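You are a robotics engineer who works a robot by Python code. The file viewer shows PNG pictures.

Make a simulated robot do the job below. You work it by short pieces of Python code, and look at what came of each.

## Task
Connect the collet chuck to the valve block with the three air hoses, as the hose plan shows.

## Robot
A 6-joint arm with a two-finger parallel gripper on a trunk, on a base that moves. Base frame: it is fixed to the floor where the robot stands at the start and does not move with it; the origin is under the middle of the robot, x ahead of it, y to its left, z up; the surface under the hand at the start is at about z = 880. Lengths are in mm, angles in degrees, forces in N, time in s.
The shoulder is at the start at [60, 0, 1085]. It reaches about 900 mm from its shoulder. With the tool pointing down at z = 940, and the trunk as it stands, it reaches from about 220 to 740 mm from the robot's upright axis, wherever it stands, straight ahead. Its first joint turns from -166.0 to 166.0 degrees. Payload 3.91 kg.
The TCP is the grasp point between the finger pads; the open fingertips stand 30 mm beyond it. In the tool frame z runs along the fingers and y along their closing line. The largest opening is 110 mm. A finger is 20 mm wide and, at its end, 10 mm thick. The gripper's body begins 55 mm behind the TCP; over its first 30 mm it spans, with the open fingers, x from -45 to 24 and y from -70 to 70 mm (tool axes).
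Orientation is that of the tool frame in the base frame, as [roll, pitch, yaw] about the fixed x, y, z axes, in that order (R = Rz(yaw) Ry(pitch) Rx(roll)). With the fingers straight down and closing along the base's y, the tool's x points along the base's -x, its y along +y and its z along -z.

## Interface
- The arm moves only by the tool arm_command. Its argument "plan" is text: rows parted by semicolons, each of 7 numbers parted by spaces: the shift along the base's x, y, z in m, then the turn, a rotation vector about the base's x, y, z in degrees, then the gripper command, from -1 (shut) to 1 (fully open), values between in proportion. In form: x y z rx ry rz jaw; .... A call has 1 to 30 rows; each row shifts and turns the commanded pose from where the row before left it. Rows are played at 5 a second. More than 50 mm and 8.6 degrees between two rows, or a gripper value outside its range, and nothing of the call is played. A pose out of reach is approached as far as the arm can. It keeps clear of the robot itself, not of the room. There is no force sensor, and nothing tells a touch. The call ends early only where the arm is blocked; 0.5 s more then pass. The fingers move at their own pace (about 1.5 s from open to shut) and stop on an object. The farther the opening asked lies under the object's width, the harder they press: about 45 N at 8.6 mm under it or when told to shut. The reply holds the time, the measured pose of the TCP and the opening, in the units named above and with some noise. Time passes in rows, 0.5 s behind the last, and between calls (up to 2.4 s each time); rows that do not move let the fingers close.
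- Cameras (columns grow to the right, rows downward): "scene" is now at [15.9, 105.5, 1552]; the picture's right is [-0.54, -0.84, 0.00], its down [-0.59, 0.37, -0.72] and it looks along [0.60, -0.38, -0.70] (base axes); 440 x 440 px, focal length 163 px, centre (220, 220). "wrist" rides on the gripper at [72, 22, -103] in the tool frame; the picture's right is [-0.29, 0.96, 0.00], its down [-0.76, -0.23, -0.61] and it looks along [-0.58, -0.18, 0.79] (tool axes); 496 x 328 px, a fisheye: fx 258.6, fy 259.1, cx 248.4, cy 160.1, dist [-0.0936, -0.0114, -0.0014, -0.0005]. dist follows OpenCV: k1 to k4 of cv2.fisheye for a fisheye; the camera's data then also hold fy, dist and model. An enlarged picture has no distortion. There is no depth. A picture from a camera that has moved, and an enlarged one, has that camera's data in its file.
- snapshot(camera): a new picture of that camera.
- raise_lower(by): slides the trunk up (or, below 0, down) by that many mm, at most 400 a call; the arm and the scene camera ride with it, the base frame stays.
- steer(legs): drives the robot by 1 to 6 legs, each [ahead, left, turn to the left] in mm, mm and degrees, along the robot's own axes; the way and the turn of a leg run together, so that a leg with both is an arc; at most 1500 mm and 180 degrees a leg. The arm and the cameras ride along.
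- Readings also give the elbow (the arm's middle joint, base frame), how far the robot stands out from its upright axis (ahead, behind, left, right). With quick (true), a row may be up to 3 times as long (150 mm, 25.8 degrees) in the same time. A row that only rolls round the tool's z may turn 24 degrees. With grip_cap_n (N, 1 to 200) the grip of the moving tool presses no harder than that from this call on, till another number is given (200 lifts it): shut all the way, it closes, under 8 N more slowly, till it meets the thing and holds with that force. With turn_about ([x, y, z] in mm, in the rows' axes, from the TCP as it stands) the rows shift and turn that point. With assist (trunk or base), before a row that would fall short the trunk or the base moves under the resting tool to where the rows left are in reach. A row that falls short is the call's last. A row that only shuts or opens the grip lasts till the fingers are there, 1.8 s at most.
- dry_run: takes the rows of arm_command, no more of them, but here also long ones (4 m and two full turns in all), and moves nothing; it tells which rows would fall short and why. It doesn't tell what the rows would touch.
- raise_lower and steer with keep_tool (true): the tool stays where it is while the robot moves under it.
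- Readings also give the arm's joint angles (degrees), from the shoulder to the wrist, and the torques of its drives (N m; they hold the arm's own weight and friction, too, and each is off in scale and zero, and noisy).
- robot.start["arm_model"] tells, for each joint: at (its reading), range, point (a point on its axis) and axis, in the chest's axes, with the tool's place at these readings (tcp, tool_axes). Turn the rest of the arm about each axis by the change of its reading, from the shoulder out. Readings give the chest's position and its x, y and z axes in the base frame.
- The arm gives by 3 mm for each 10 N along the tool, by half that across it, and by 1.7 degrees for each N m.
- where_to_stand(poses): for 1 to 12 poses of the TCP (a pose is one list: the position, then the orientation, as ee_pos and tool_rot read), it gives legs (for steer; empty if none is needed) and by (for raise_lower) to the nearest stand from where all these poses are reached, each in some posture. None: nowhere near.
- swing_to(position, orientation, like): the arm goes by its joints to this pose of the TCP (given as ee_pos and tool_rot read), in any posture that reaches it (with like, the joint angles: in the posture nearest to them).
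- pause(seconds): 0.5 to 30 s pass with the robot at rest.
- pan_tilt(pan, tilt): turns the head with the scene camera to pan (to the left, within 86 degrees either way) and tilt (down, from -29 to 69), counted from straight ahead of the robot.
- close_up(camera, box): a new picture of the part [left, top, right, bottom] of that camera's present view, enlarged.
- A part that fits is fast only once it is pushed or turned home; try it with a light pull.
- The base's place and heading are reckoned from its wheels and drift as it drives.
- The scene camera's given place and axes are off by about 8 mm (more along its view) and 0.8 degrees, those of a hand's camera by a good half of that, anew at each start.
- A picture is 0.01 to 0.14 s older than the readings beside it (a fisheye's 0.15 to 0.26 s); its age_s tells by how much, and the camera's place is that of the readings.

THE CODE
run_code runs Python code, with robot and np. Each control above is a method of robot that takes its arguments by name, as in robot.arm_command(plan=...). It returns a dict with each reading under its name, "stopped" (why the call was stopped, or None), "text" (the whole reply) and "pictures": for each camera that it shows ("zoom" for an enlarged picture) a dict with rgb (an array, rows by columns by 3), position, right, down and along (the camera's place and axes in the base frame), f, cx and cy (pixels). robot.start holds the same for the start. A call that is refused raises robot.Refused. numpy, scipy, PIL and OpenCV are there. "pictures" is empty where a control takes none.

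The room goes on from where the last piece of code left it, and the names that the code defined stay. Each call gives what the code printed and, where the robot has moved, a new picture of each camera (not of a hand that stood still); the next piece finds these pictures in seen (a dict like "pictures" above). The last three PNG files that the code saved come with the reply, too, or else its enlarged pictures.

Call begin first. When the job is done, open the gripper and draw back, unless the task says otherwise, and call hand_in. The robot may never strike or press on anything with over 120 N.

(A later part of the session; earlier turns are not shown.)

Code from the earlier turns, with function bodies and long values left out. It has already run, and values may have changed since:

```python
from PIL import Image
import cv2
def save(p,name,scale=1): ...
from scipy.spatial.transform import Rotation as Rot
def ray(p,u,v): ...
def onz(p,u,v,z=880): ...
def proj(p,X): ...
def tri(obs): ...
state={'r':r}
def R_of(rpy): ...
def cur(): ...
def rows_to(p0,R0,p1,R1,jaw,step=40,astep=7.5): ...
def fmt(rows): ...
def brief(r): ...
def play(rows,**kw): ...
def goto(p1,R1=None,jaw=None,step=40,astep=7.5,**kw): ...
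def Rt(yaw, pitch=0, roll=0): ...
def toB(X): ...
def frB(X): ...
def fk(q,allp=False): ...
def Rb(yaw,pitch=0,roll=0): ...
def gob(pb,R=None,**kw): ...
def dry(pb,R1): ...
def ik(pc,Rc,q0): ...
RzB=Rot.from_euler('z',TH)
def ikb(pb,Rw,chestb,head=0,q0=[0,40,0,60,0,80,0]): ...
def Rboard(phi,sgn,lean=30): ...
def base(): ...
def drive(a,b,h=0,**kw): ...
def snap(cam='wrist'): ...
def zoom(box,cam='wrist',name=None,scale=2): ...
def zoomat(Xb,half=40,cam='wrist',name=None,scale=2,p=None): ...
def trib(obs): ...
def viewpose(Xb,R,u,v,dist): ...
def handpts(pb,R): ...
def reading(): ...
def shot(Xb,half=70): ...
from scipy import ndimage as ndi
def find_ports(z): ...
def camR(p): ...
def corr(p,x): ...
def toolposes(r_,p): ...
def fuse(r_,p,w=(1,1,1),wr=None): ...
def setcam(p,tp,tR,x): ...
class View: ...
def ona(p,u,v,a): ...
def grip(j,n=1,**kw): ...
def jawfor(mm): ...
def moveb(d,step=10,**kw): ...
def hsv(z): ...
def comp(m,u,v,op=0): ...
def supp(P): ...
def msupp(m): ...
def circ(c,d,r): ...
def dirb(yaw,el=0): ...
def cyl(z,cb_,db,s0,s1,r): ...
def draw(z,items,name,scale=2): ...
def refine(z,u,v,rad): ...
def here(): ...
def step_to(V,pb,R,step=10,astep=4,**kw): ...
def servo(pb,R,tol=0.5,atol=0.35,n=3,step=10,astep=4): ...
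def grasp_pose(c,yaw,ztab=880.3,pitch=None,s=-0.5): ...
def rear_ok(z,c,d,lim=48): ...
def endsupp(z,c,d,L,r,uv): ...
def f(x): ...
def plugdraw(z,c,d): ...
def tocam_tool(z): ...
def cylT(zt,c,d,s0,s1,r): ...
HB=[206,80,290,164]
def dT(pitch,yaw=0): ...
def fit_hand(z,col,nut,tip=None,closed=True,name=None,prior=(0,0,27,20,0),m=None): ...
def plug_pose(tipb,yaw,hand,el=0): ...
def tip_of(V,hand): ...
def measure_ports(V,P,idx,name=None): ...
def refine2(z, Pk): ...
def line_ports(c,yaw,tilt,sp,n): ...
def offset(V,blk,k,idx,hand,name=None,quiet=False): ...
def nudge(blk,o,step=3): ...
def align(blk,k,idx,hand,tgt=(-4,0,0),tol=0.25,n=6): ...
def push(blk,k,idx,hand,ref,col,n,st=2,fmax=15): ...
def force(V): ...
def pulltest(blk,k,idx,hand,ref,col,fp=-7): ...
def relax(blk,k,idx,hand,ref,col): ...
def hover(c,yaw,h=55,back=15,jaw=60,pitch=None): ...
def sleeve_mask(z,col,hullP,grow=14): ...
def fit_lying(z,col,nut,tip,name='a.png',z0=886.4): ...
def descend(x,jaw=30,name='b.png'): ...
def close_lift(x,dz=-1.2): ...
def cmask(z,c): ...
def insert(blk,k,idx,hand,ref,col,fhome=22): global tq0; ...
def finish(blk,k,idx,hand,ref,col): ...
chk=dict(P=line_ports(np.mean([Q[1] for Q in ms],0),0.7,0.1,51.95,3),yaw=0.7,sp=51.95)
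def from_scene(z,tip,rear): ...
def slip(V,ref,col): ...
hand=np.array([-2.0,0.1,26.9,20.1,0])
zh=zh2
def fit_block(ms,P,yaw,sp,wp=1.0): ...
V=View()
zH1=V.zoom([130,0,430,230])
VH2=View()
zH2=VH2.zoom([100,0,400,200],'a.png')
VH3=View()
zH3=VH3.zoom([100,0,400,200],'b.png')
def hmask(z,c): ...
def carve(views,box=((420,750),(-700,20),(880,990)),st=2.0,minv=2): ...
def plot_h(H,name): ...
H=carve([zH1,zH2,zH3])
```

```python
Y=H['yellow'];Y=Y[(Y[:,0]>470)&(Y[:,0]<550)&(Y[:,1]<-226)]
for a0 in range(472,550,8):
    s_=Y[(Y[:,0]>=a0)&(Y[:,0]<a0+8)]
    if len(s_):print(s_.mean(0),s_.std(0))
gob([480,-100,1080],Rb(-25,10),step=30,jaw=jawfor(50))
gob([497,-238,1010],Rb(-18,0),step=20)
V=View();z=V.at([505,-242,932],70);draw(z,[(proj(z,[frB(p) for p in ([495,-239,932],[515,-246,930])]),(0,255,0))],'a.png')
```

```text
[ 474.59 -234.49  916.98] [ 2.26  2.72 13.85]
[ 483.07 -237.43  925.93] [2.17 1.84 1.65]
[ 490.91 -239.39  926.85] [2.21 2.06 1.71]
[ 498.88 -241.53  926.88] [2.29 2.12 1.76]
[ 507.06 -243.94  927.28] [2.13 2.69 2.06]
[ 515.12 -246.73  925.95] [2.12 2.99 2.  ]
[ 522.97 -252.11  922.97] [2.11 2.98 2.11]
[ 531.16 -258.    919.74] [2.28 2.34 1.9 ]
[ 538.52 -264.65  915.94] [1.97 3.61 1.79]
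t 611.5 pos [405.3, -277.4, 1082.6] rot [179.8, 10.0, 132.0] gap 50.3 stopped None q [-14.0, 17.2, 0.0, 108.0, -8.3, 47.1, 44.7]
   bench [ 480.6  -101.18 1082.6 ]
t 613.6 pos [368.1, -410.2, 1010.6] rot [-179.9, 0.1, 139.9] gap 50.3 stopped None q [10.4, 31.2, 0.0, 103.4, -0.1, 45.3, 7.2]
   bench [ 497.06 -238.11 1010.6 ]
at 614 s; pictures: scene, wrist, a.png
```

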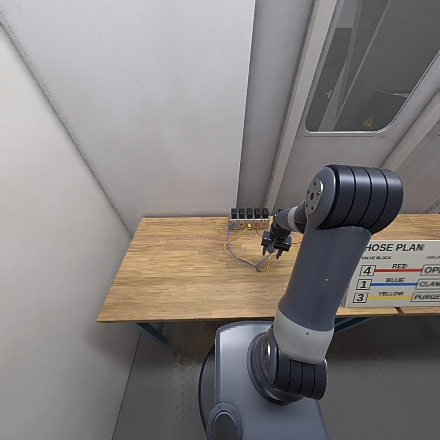

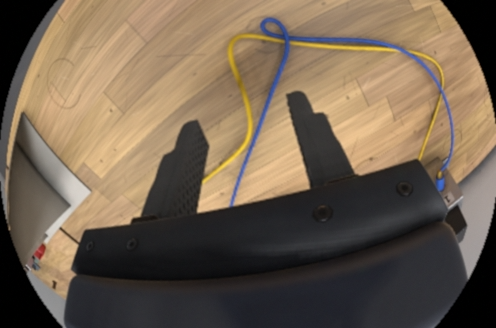

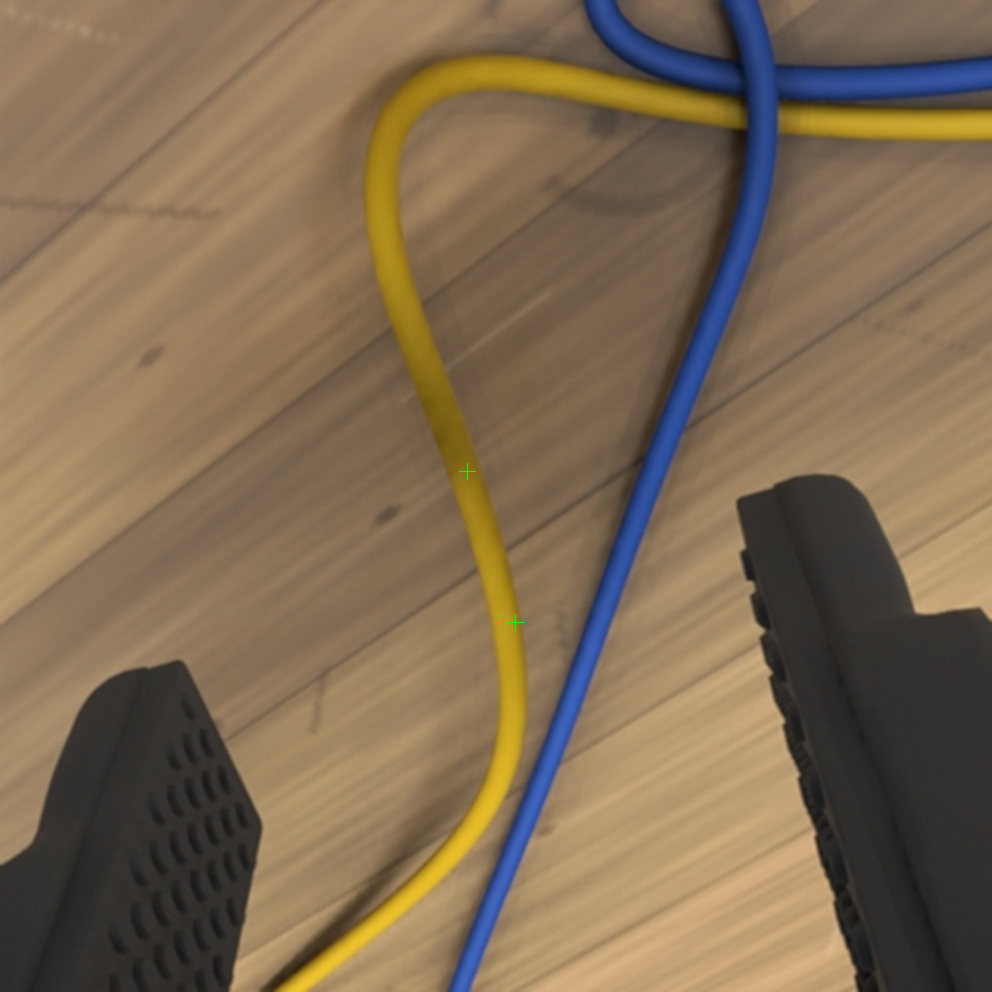

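```python
def board_pts(a0,bl):
    return np.array([[a0+150*t,b,883+263*t] for t in np.linspace(0,1,12) for b in np.linspace(bl-412,bl,30)])
def clearance(pb,R,BP,q0=None):
    cb=toB(state['r']['chest position']);hd=base()[2]
    q,e=ikb(pb,R,cb,hd,q0=state['r']['joint angles'] if q0 is None else q0);p,Rm,pts=fk(q,True);Cw=Rot.from_euler('z',hd,degrees=True)
    J=[Cw.apply(x)+cb for x in (pts[1],pts[3],pts[5],p-Rm[:,2]*70)]
    cam=Cw.apply(p+Rm@np.array([80,22,-110]))+cb
    out=[]
    for A,B,r_ in [(J[0],J[1],62),(J[1],J[2],52),(J[2],J[3],72),(cam,cam+.1,32)]:
        t=np.clip((BP-A)@(B-A)/((B-A)@(B-A)),0,1);out.append(np.linalg.norm(BP-(A+t[:,None]*(B-A)),axis=1).min()-r_)
    return q.round(0),round(e,1),np.round(out)
BP=board_pts(300,-527)
for pb,R in [([560,-400,1000],Rb(-50,0)),([600,-520,1000],Rb(-70,0)),([625,-600,990],Rb(-80,10)),([640,-630,980],Rb(-70,20)),([640,-630,950],Rb(-70,20))]:
    print(pb,clearance(pb,R,BP))
```

```text
[560, -400, 1000] (array([28., 45.,  0., 80., -0., 55., 22.]), np.float64(0.0), array([321., 126.,  96., 187.]))
[600, -520, 1000] (array([36., 58.,  0., 54., -0., 68., 34.]), np.float64(0.0), array([235.,  90.,  78., 141.]))
[625, -600, 990] (array([38., 67.,  0., 40., -7., 66., 44.]), np.float64(0.0), array([182.,  73.,  98., 160.]))
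[640, -630, 980] (array([ 39.,  68.,   0.,  41., -13.,  54.,  37.]), np.float64(0.0), array([176.,  62.,  96., 162.]))
[640, -630, 950] (array([ 39.,  70.,   0.,  41., -13.,  52.,  38.]), np.float64(0.0), array([161.,  48.,  94., 177.]))
at 614 s; pictures: none, as the robot has not moved
```

```python
gob([499,-241.5,947],Rb(-17,0),jaw=jawfor(30),step=12)
r=grip(jawfor(1.8),2)
V=View();V.zoom(HB,'c.png',1)
gob([510,-280,985],Rb(-30,0),step=12,astep=4)
gob([560,-420,995],Rb(-55,5),step=15,astep=4)
zs=zoom([190,190,350,300],'scene','b.png');print(state['r']['joint torques'])
```

```text
t 615.8 pos [370.0, -415.2, 945.6] rot [-179.8, -0.1, 140.5] gap 30.3 stopped None q [10.9, 40.7, 0.0, 103.8, -0.3, 35.6, 6.4]
   bench [ 500.73 -242.    945.6 ]
t 616.7 pos [369.8, -414.8, 946.1] rot [-179.8, -0.1, 140.5] gap 2.1 stopped None q [10.8, 40.6, 0.0, 103.9, -0.3, 35.7, 6.5]
t 619.2 pos [363.2, -452.7, 986.1] rot [-179.9, 0.0, 127.5] gap 2.1 stopped None q [15.8, 36.6, 0.0, 100.0, 0.0, 43.4, 14.2]
   bench [ 508.79 -279.25  986.1 ]
t 622.0 pos [355.6, -601.5, 994.6] rot [179.6, 4.9, 102.4] gap 2.1 stopped None q [29.1, 45.1, 0.0, 81.6, -2.5, 48.7, 27.5]
   bench [ 558.72 -419.63  994.6 ]
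[0.42, -18.22, 0.2, -5.5, 0.05, -0.14, -0.04]
at 622 s; pictures: scene, wrist, c.png, b.png
```

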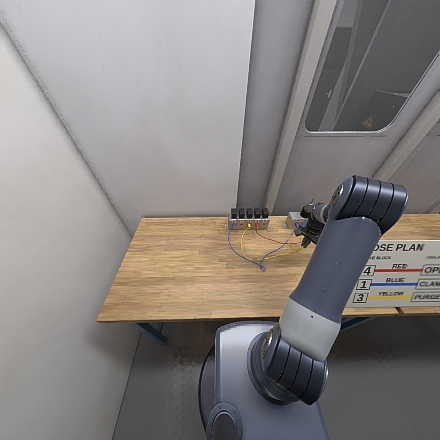

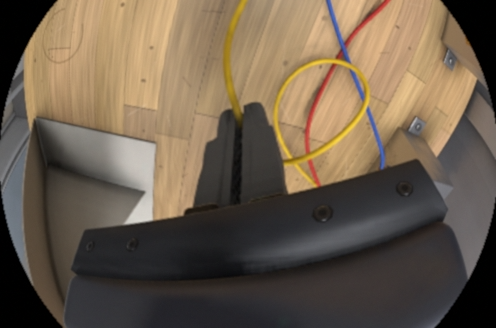

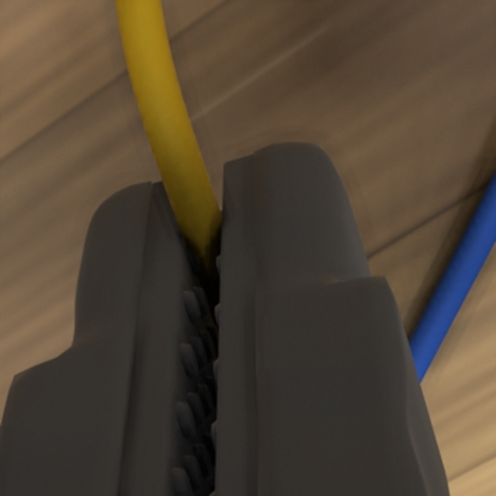

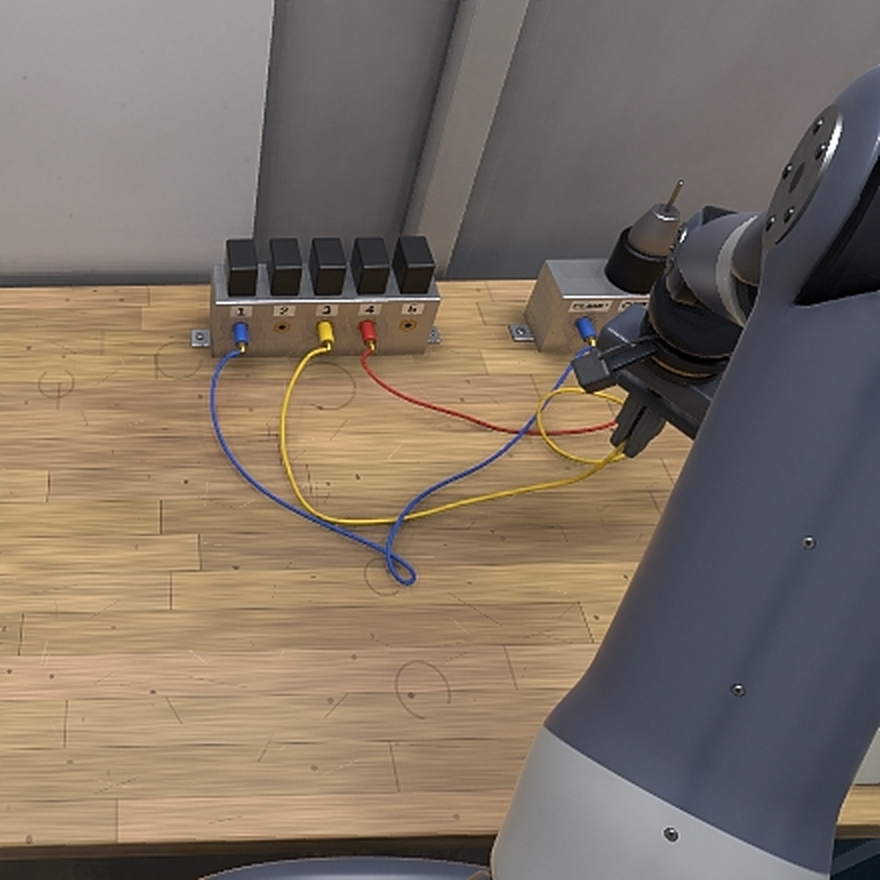

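```python
gob([600,-520,975],Rb(-70,10),step=12,astep=4)
gob([628,-595,960],Rb(-75,15),step=10,astep=4)
zs=zoom([190,190,350,300],'scene','b.png');print(state['r']['joint torques'])
```

```text
t 624.9 pos [357.9, -710.8, 973.7] rot [-180.0, 10.1, 87.7] gap 2.0 stopped None q [34.1, 56.9, 0.0, 62.8, -7.5, 52.3, 39.8]
   bench [ 602.67 -519.73  973.7 ]
t 627.2 pos [350.0, -790.2, 960.4] rot [-179.9, 14.6, 82.5] gap 2.0 stopped None q [37.5, 66.3, 0.0, 46.7, -10.9, 55.8, 43.0]
   bench [ 625.75 -596.11  960.4 ]
[0.01, -24.58, 0.03, -6.64, -0.13, -0.26, -0.04]
at 627 s; pictures: scene, wrist, b.png
```

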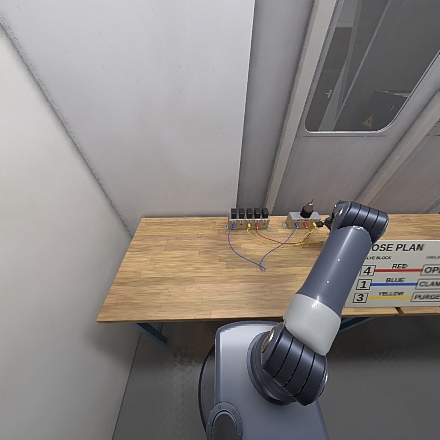

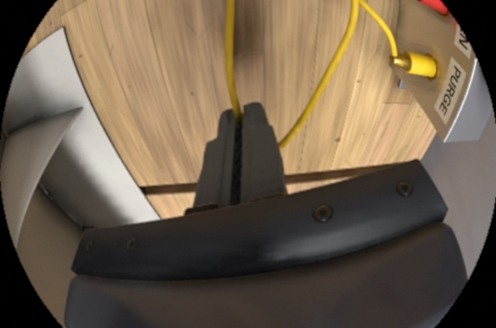

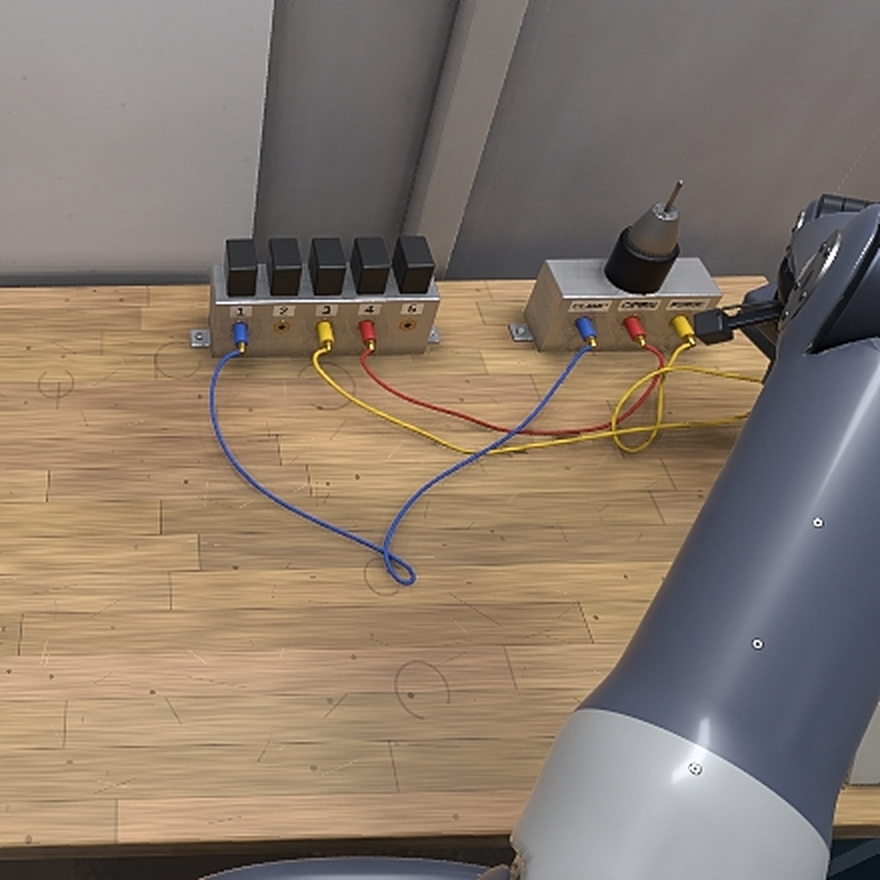

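```python
print(clearance([655,-632,945],Rb(-75,15),BP))
gob([655,-632,945],Rb(-75,15),step=8,astep=4)
grip(jawfor(22))
moveb([0,0,70],step=12)
gob([600,-480,1080],Rb(-40,10),step=25)
gob([470,-205,1000],Rb(-15,0),step=25,jaw=jawfor(50))
V=View();zb1=V.at([480,-200,888],60,'a.png')
zs=zoom([190,190,350,300],'scene','b.png')
```

```text
(array([ 38.,  76.,   0.,  29., -10.,  63.,  40.]), np.float64(0.0), array([130.,  46., 119., 198.]))
t 629.0 pos [364.6, -832.6, 945.1] rot [-179.7, 15.0, 82.3] gap 2.0 stopped None q [38.2, 76.3, 0.0, 29.0, -10.4, 63.1, 40.7]
   bench [ 655.47 -629.7   945.1 ]
t 630.0 pos [363.5, -833.8, 944.2] rot [179.9, 15.1, 82.4] gap 22.2 stopped None q [38.2, 76.0, 0.0, 29.8, -10.1, 62.3, 40.7]
t 631.7 pos [364.4, -833.7, 1014.1] rot [179.9, 15.1, 82.4] gap 22.2 stopped None q [38.2, 70.7, 0.0, 27.9, -9.5, 69.3, 39.3]
   bench [ 655.7  -630.79 1014.1 ] tq [0.1, -25.19, 0.07, -7.93, -0.25, -0.23, 0.0]
t 633.7 pos [371.1, -672.4, 1082.0] rot [-179.6, 10.2, 117.6] gap 22.2 stopped None q [32.2, 43.6, 0.0, 66.9, -2.0, 59.4, 8.5]
   bench [ 600.17 -479.2  1082.  ]
t 636.8 pos [354.6, -369.7, 1000.9] rot [-180.0, 0.1, 142.0] gap 50.0 stopped None q [6.1, 29.0, 0.0, 109.7, -0.1, 41.2, 9.4]
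   bench [ 469.09 -205.86 1000.9 ]
at 637 s; pictures: scene, wrist, a.png, b.png
```

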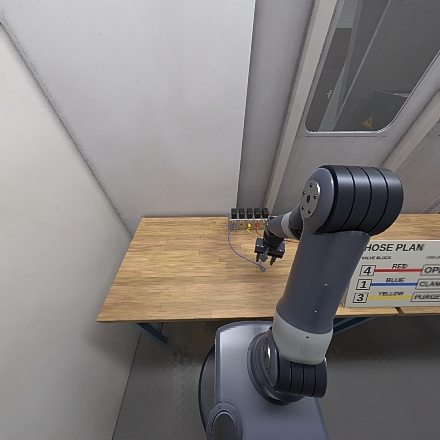

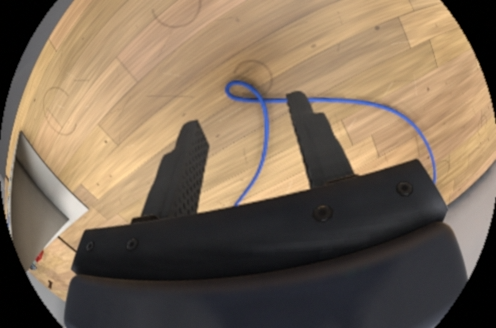

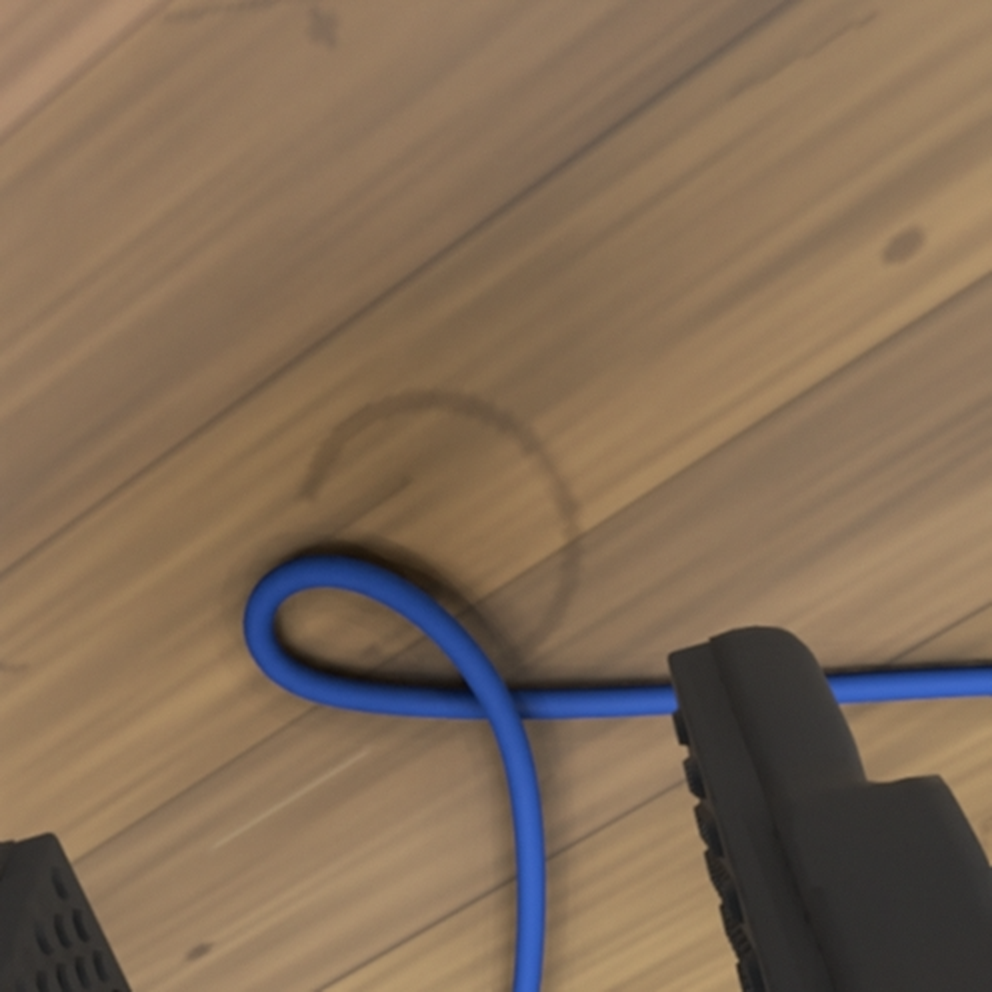

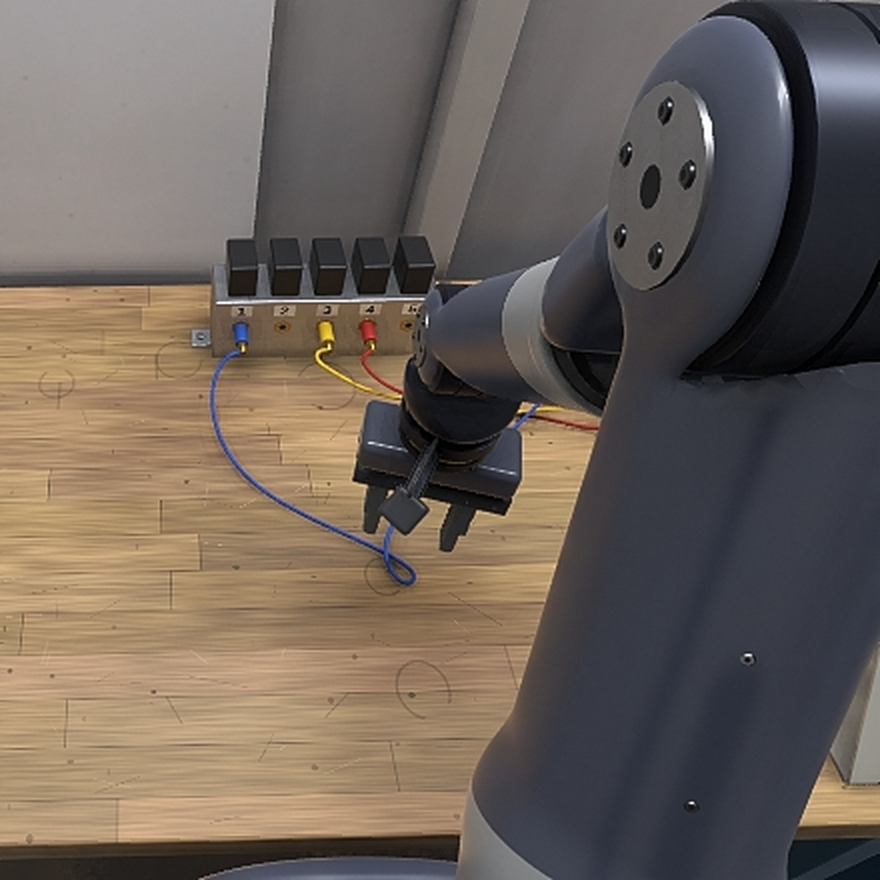

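```python
gob([490,-150,1000],Rb(-75,10),step=20)
V=View();zb2=V.at([490,-200,888],60,'a.png')
H=carve([zb1,zb2],box=((450,560),(-260,-150),(880,930)),st=1.0);Bv=H['blue']
for a0 in range(466,545,6):
    s_=Bv[(Bv[:,0]>=a0)&(Bv[:,0]<a0+6)&(Bv[:,2]>886)]
    if len(s_):print(s_.mean(0),s_.std(0))
```

```text
t 640.0 pos [394.4, -327.0, 1000.3] rot [-179.8, 9.7, 82.8] gap 50.0 stopped None q [-8.0, 31.1, 0.0, 107.3, -14.7, 41.4, 93.7]
   bench [ 489.52 -151.18 1000.3 ]
[ 470.63 -214.69  892.56] [0.51 3.76 4.57]
[ 473.97 -208.67  899.82] [1.59 4.3  9.25]
[ 480.88 -209.11  902.28] [ 1.75  8.76 13.25]
[ 486.89 -205.65  906.03] [ 1.64  9.73 13.12]
[ 492.48 -200.58  904.52] [ 1.69  8.85 11.44]
[ 498.39 -197.72  898.73] [1.82 7.68 8.54]
[ 504.33 -190.56  897.76] [ 1.68 13.39 12.04]
[ 510.49 -178.33  904.03] [ 1.74 20.41 11.93]
[ 516.66 -172.55  898.64] [ 1.69 19.95  7.38]
[ 522.22 -171.09  892.54] [ 1.67 22.45  4.41]
[ 527.68 -185.    889.14] [ 1.59 32.01  1.93]
[ 534.28 -223.93  888.49] [1.66 1.57 1.42]
[ 538.  -225.8  887.4] [0.   0.75 0.49]
at 641 s; pictures: scene, wrist, a.png
```

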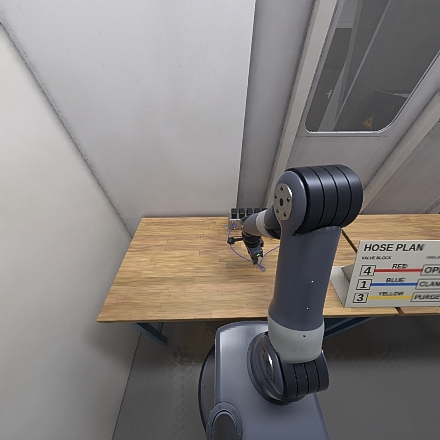

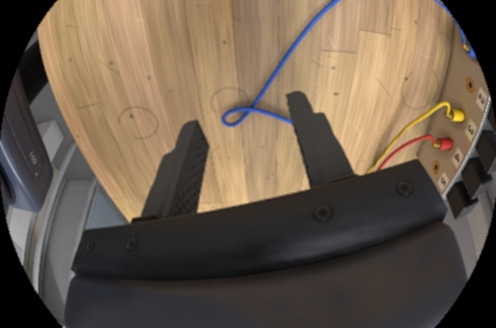

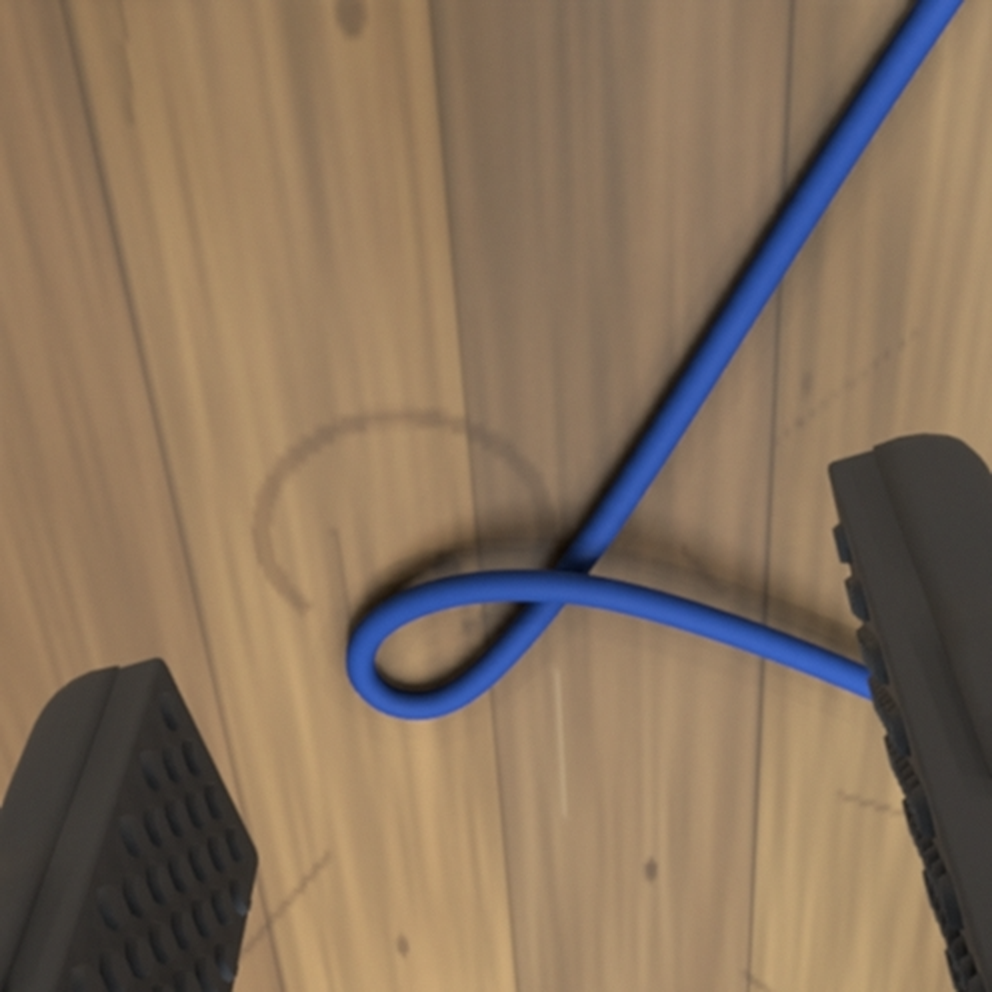

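```python
def match(zA_,uv,zB_,poly):
    P=np.array(poly,float);T=np.linspace(0,len(P)-1,200);pts=np.stack([np.interp(T,np.arange(len(P)),P[:,i]) for i in (0,1)],1)
    R_=[trib([(zA_,uv[0]/2,uv[1]/2),(zB_,u/2,v/2)]) for u,v in pts];i=np.argmin([r_[1][0] for r_ in R_]);return R_[i][0],R_[i][1]
poly=[(450,590),(520,583),(600,595),(700,620),(800,655),(865,683)]
pp_=[match(zb1,uv,zb2,poly) for uv in [(518,770),(528,830),(532,890)]];print(pp_)
c=pp_[1][0];d=pp_[2][0]-pp_[0][0];yw=np.degrees(np.arctan2(d[1],d[0]));print(c,yw)
assert 505<c[0]<535 and 884<c[2]<900
gob([c[0],c[1],960],Rb(yw,0),jaw=jawfor(18),step=20)
V=servo([c[0],c[1],912.5],Rb(yw,0),tol=1.2,n=2,step=8)
V.zoom(HB,'c.png',1)
r=grip(jawfor(1.8),2)
moveb([0,-10,35],step=8)
gob([520,-300,965],Rb(yw,0),step=10,astep=4)
V=View();save(V.p,'a.png',2)
zs=zoom([190,190,350,300],'scene','b.png')
```

```text
[(array([ 506.54, -210.06,  888.12]), array([0.02, 0.02])), (array([ 515.26, -213.6 ,  887.63]), array([0.07, 0.07])), (array([ 523.65, -217.85,  887.45]), array([0., 0.]))]
[ 515.26 -213.6   887.63] -24.4777506213188
t 642.3 pos [395.6, -393.8, 958.1] rot [179.7, 0.0, 132.8] gap 18.1 stopped None q [6.6, 39.8, 0.0, 101.7, 0.4, 38.3, 17.8]
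   bench [ 516.19 -212.43  958.1 ]
servo [ 515.31 -213.44  912.73] err [0.05 0.16 0.23] 0.43 gap 18.1 q [6.3, 46.2, 0.0, 101.6, -0.5, 32.1, 18.3]
t 646.6 pos [394.3, -394.3, 914.3] rot [-179.7, 0.2, 133.3] gap 2.8 stopped None q [6.3, 46.2, 0.0, 101.6, -0.6, 32.0, 18.4]
t 648.2 pos [389.6, -405.3, 948.9] rot [-179.7, 0.2, 133.3] gap 2.8 stopped None q [7.9, 41.2, 0.0, 101.6, -0.5, 37.1, 16.7]
   bench [ 515.05 -225.35  948.9 ] tq [-0.19, -15.99, 0.07, -3.58, -0.03, -0.06, 0.03]
t 650.4 pos [365.3, -475.0, 963.5] rot [-179.7, 0.1, 133.3] gap 2.8 stopped None q [18.0, 41.2, 0.0, 97.0, -0.4, 41.6, 6.5]
   bench [ 519.27 -299.05  963.5 ]
at 651 s; pictures: scene, wrist, c.png, a.png, b.png
```

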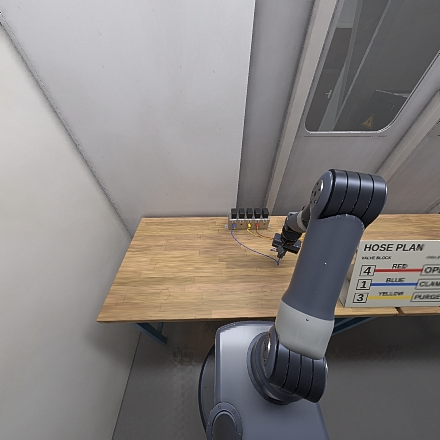

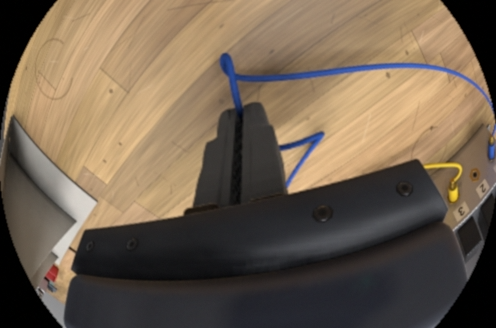

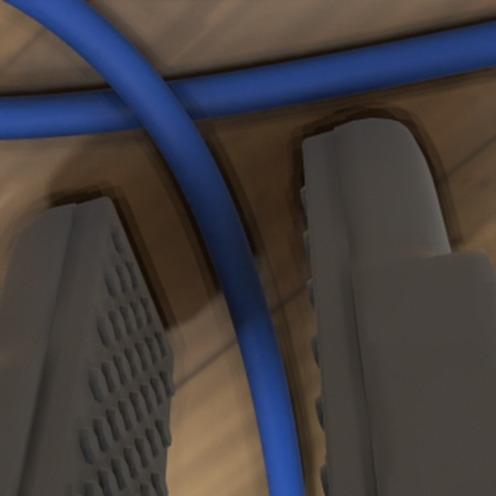

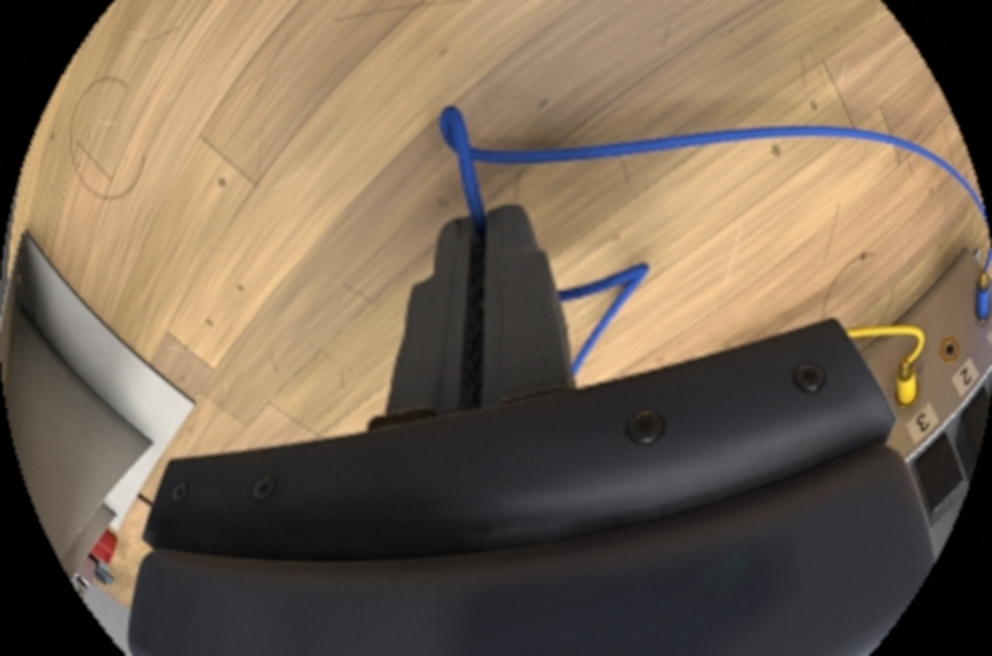

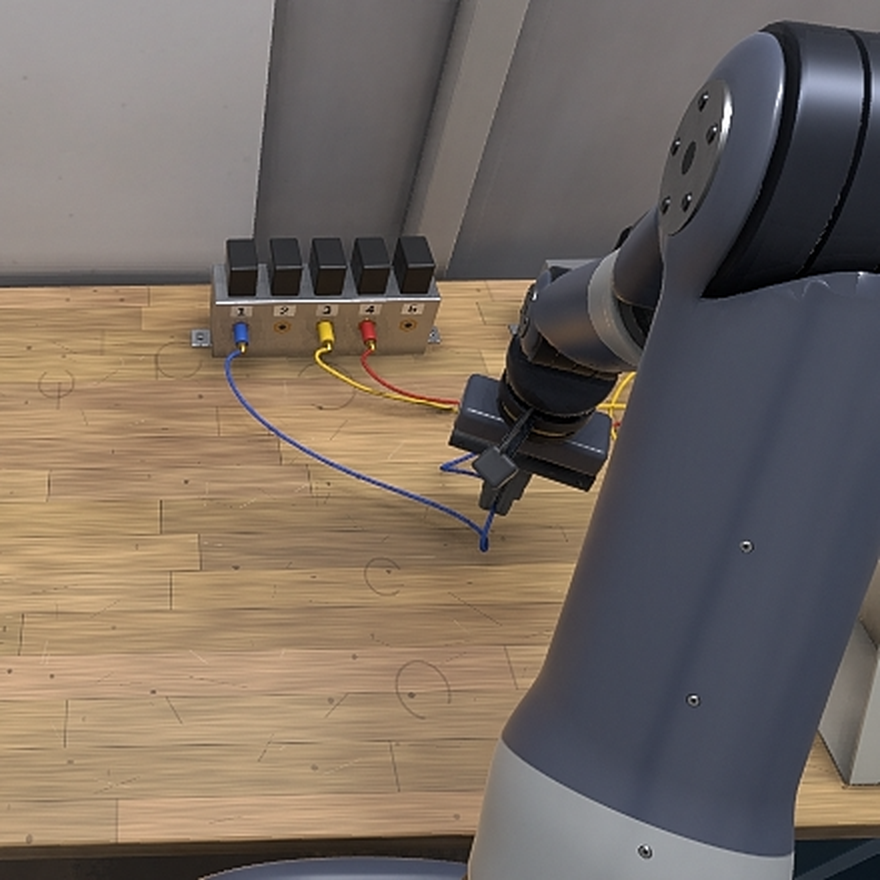

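```python
gob([555,-385,965],Rb(-95,0),step=8,astep=4)
V=View();save(V.p,'a.png',2);print(V.r['joint torques'])
zs=zoom([190,190,350,300],'scene','b.png')
```

```text
t 655.5 pos [366.4, -568.5, 963.8] rot [-179.8, 0.0, 62.4] gap 2.8 stopped None q [26.4, 47.9, 0.0, 82.8, 0.0, 49.4, 68.7]
   bench [ 556.06 -385.01  963.8 ]
[0.11, -18.54, 0.04, -5.1, -0.02, -0.03, 0.0]
at 656 s; pictures: scene, wrist, a.png, b.png
```

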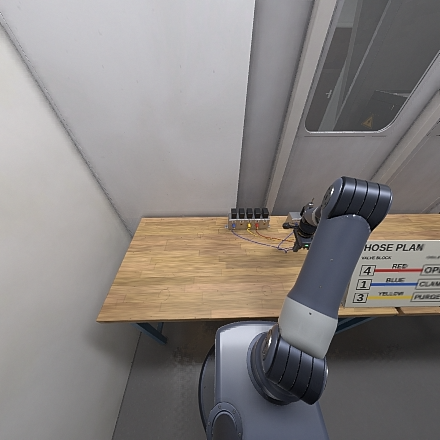

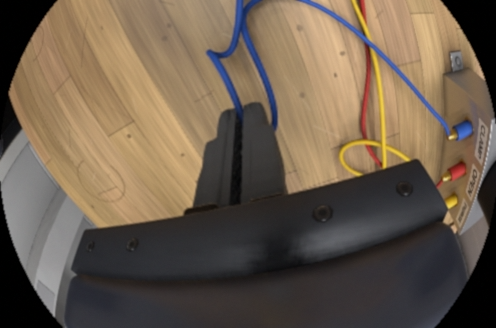

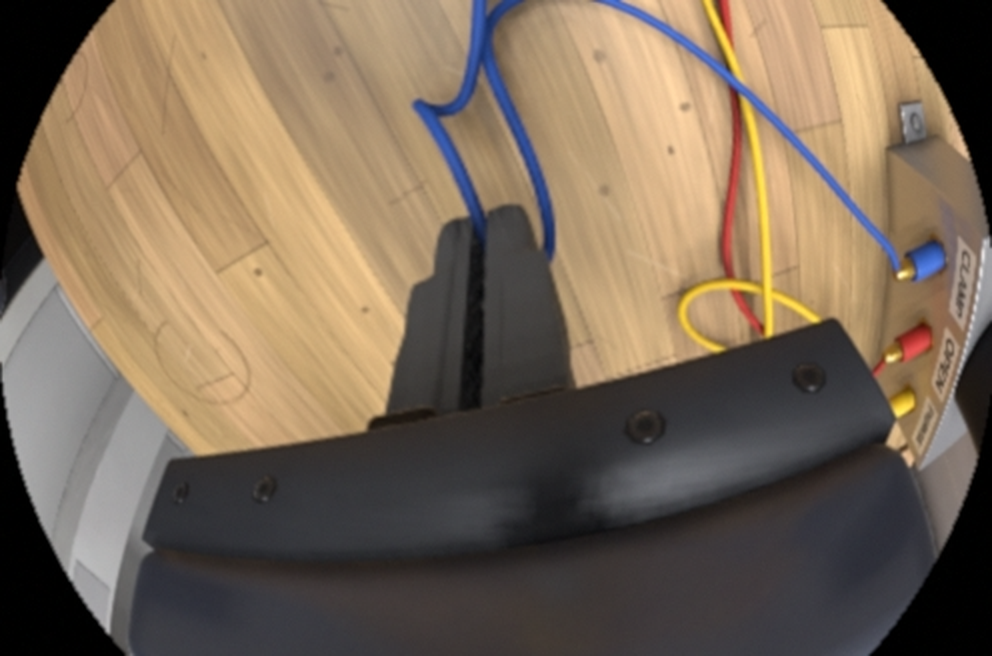

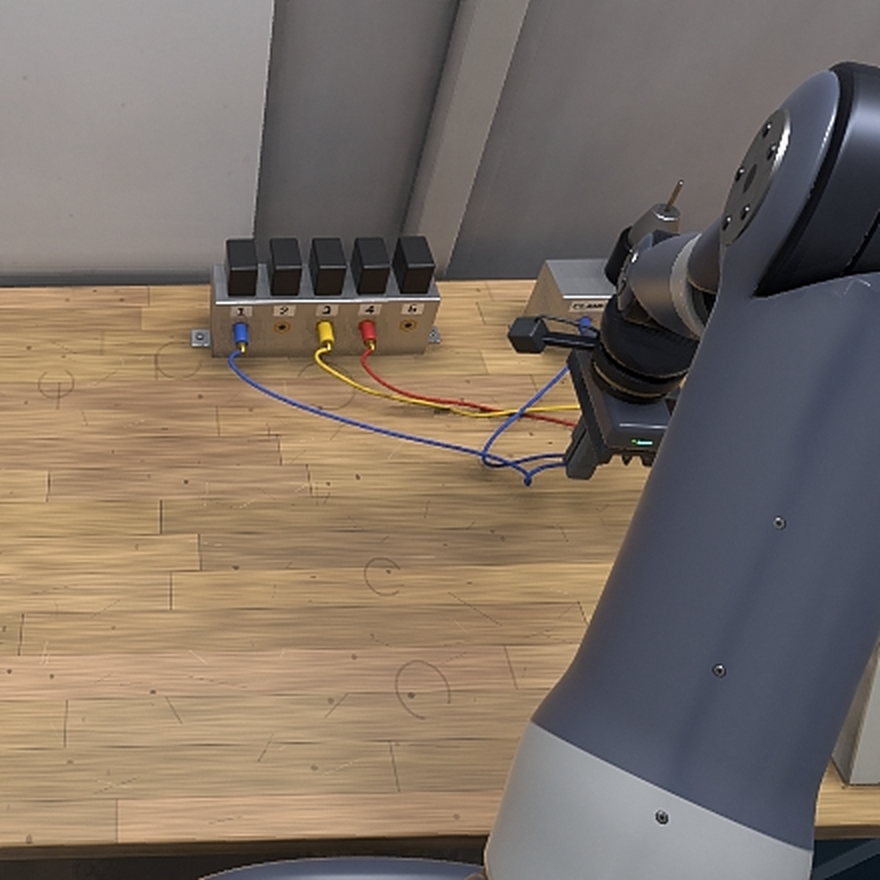

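```python
gob([610,-435,968],Rb(-100,0),step=8,astep=4);print(state['r']['joint torques'])
gob([650,-458,968],Rb(-100,0),step=6,astep=4)
V=View();save(V.p,'a.png',2);print(V.r['joint torques'])
zs=zoom([190,190,350,300],'scene','b.png')
```

```text
t 658.4 pos [397.0, -636.1, 968.4] rot [-179.9, 0.0, 57.6] gap 2.8 stopped None q [28.6, 56.0, 0.0, 65.4, 0.0, 58.7, 71.3]
   bench [ 610.21 -435.75  968.4 ]
[-0.09, -21.47, 0.15, -6.0, -0.14, -0.08, 0.04]
t 660.3 pos [425.2, -671.8, 967.6] rot [179.7, -0.3, 57.1] gap 2.8 stopped None q [28.8, 62.4, 0.0, 52.5, 0.3, 64.8, 71.5]
   bench [ 649.92 -457.95  967.6 ]
[0.42, -23.47, -0.09, -6.49, -0.13, -0.04, -0.04]
at 661 s; pictures: scene, wrist, a.png, b.png
```

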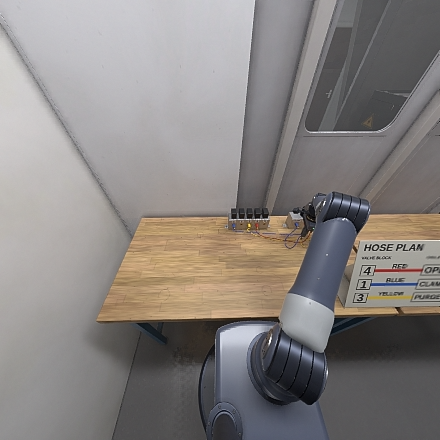

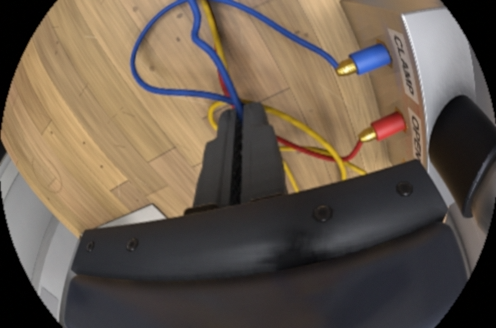

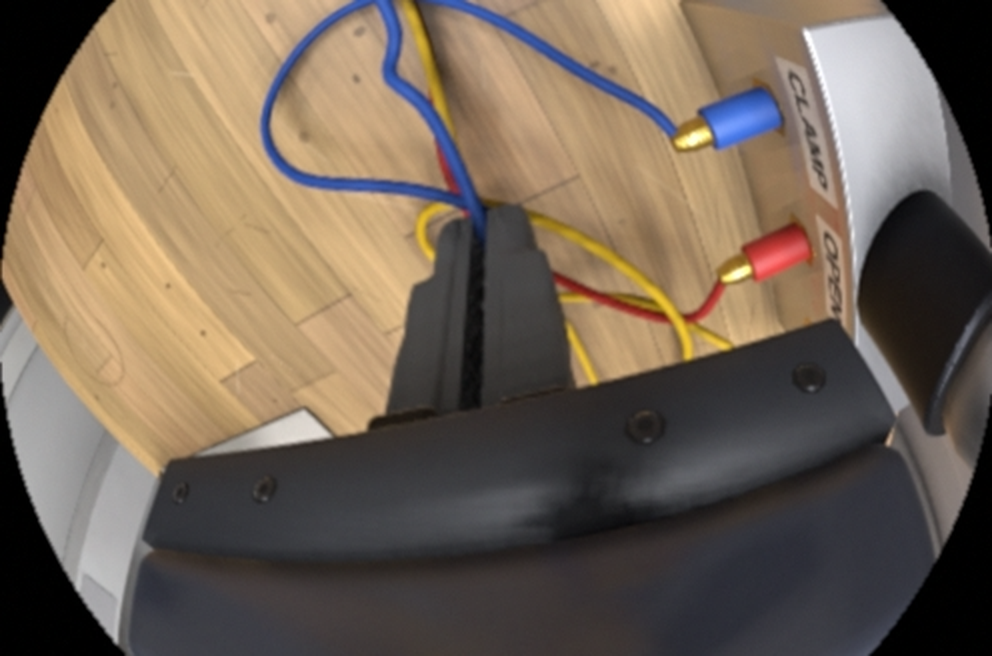

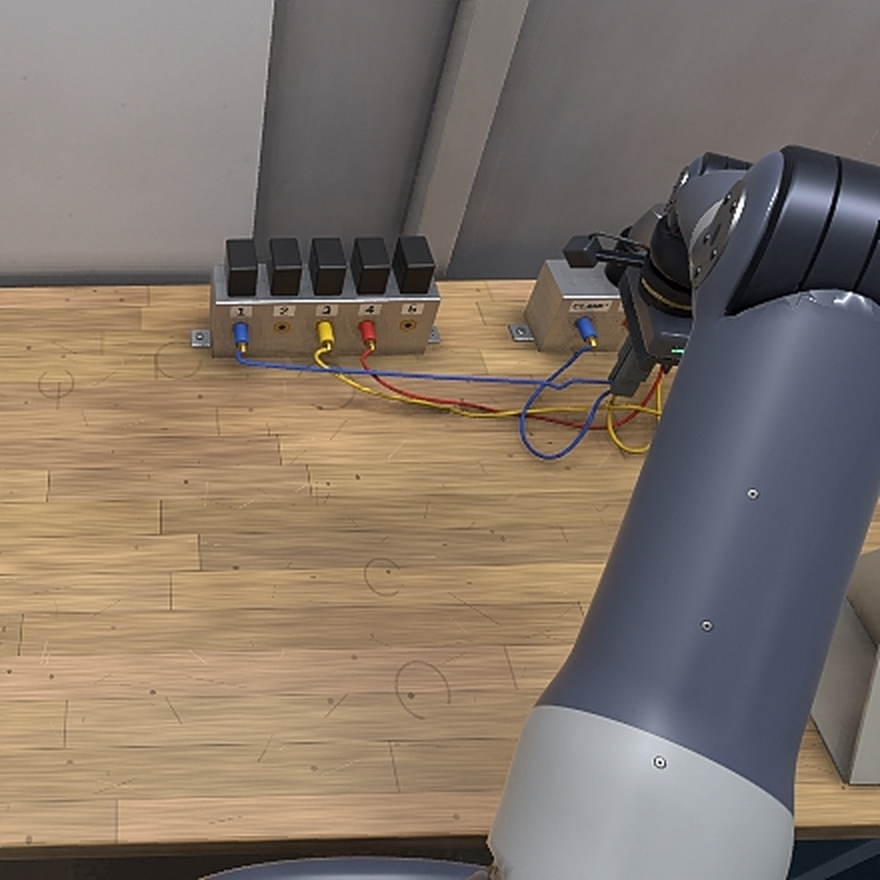

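```python
moveb([5,0,-20],step=6)
grip(jawfor(20))
moveb([0,0,75],step=12)
gob([600,-330,1100],Rb(-20,15),step=25,jaw=1)
V=View();save(V.p,'a.png',2);zT1=V.zoom([100,0,420,200])
gob([560,-560,1200],Rb(20,10),step=25)
zs=zoom([190,190,350,300],'scene','b.png')
```

```text
t 662.1 pos [430.6, -674.1, 948.1] rot [179.7, -0.3, 57.1] gap 2.8 stopped None q [28.5, 64.8, 0.0, 51.2, 0.3, 63.7, 71.7]
   bench [ 655.79 -458.    948.1 ] tq [0.5, -23.37, -0.01, -6.24, -0.12, -0.13, -0.02]
t 662.7 pos [430.6, -674.3, 948.1] rot [179.8, -0.3, 57.1] gap 20.6 stopped None q [28.6, 64.9, 0.0, 51.0, 0.3, 63.8, 71.7]
t 664.5 pos [429.4, -673.5, 1023.3] rot [179.7, -0.3, 57.1] gap 20.6 stopped None q [28.5, 58.5, 0.0, 49.6, 0.3, 71.6, 71.7]
   bench [ 654.45 -457.91 1023.3 ] tq [0.41, -23.12, 0.13, -6.91, -0.12, 0.01, -0.01]
t 667.6 pos [428.4, -534.6, 1099.1] rot [-179.9, 15.2, 137.7] gap 110.1 stopped None q [18.3, 31.3, 0.0, 84.9, -0.7, 48.5, 1.8]
   bench [ 600.37 -329.96 1099.1 ]
t 671.3 pos [304.4, -729.7, 1197.9] rot [179.9, 10.1, 177.6] gap 110.1 stopped None q [44.7, 44.4, 0.0, 44.9, 9.2, 86.3, -64.9]
   bench [ 560.47 -557.67 1197.9 ]
at 671 s; pictures: scene, wrist, a.png, b.png
```

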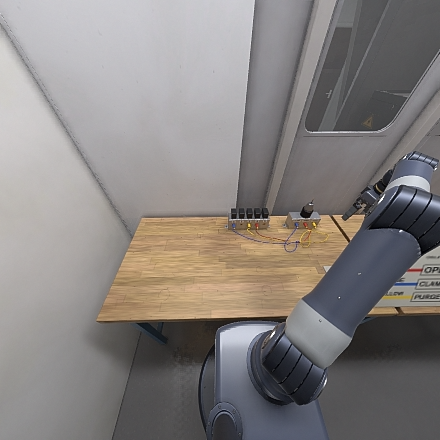

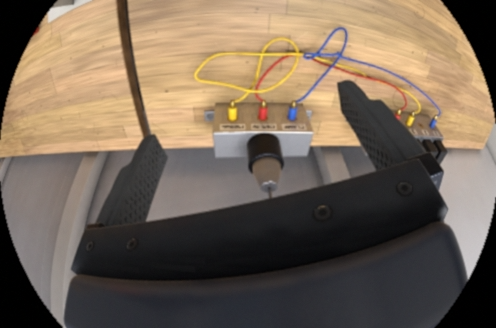

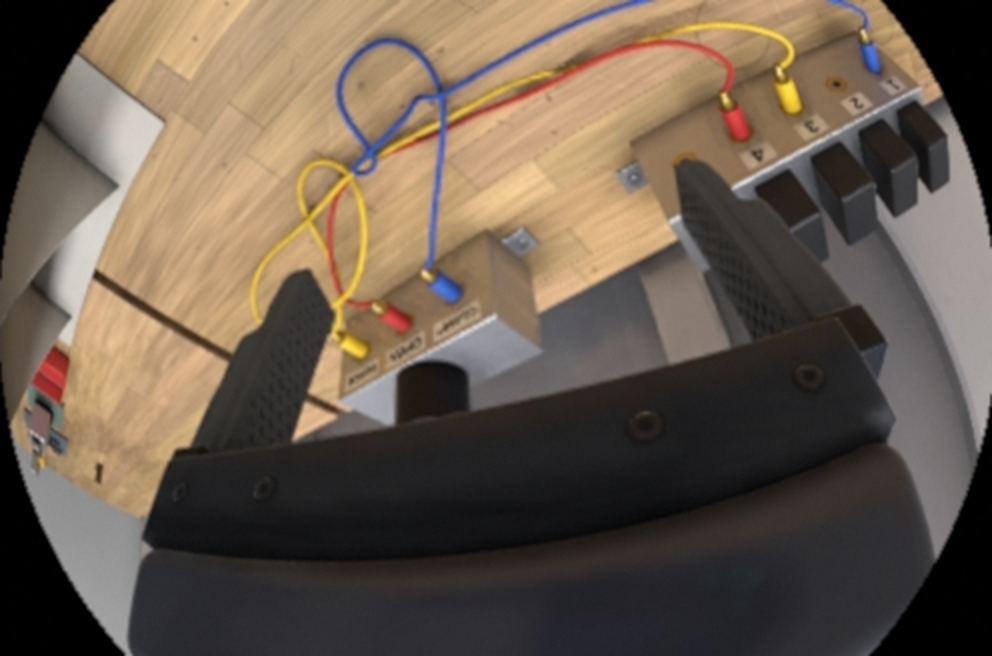

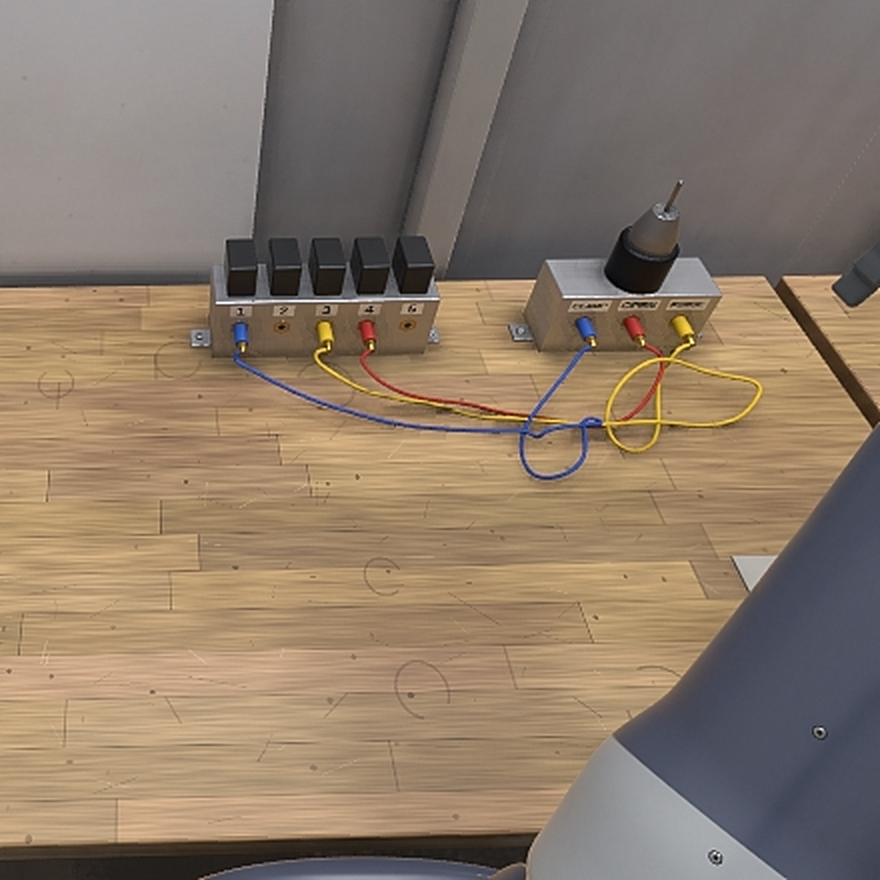

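```python
V=View();zq1=V.at([635,-440,900],40,'a.png')
gob([610,-400,1060],Rb(-30,10),step=25)
V=View();zq2=V.at([635,-440,900],75,'b.png')
```

```text
t 674.6 pos [409.6, -604.6, 1062.1] rot [-179.7, 10.1, 127.6] gap 110.1 stopped None q [25.1, 41.2, 0.0, 75.0, -1.5, 53.7, 5.7]
   bench [ 609.79 -401.83 1062.1 ]
at 675 s; pictures: scene, wrist, a.png, b.png
```

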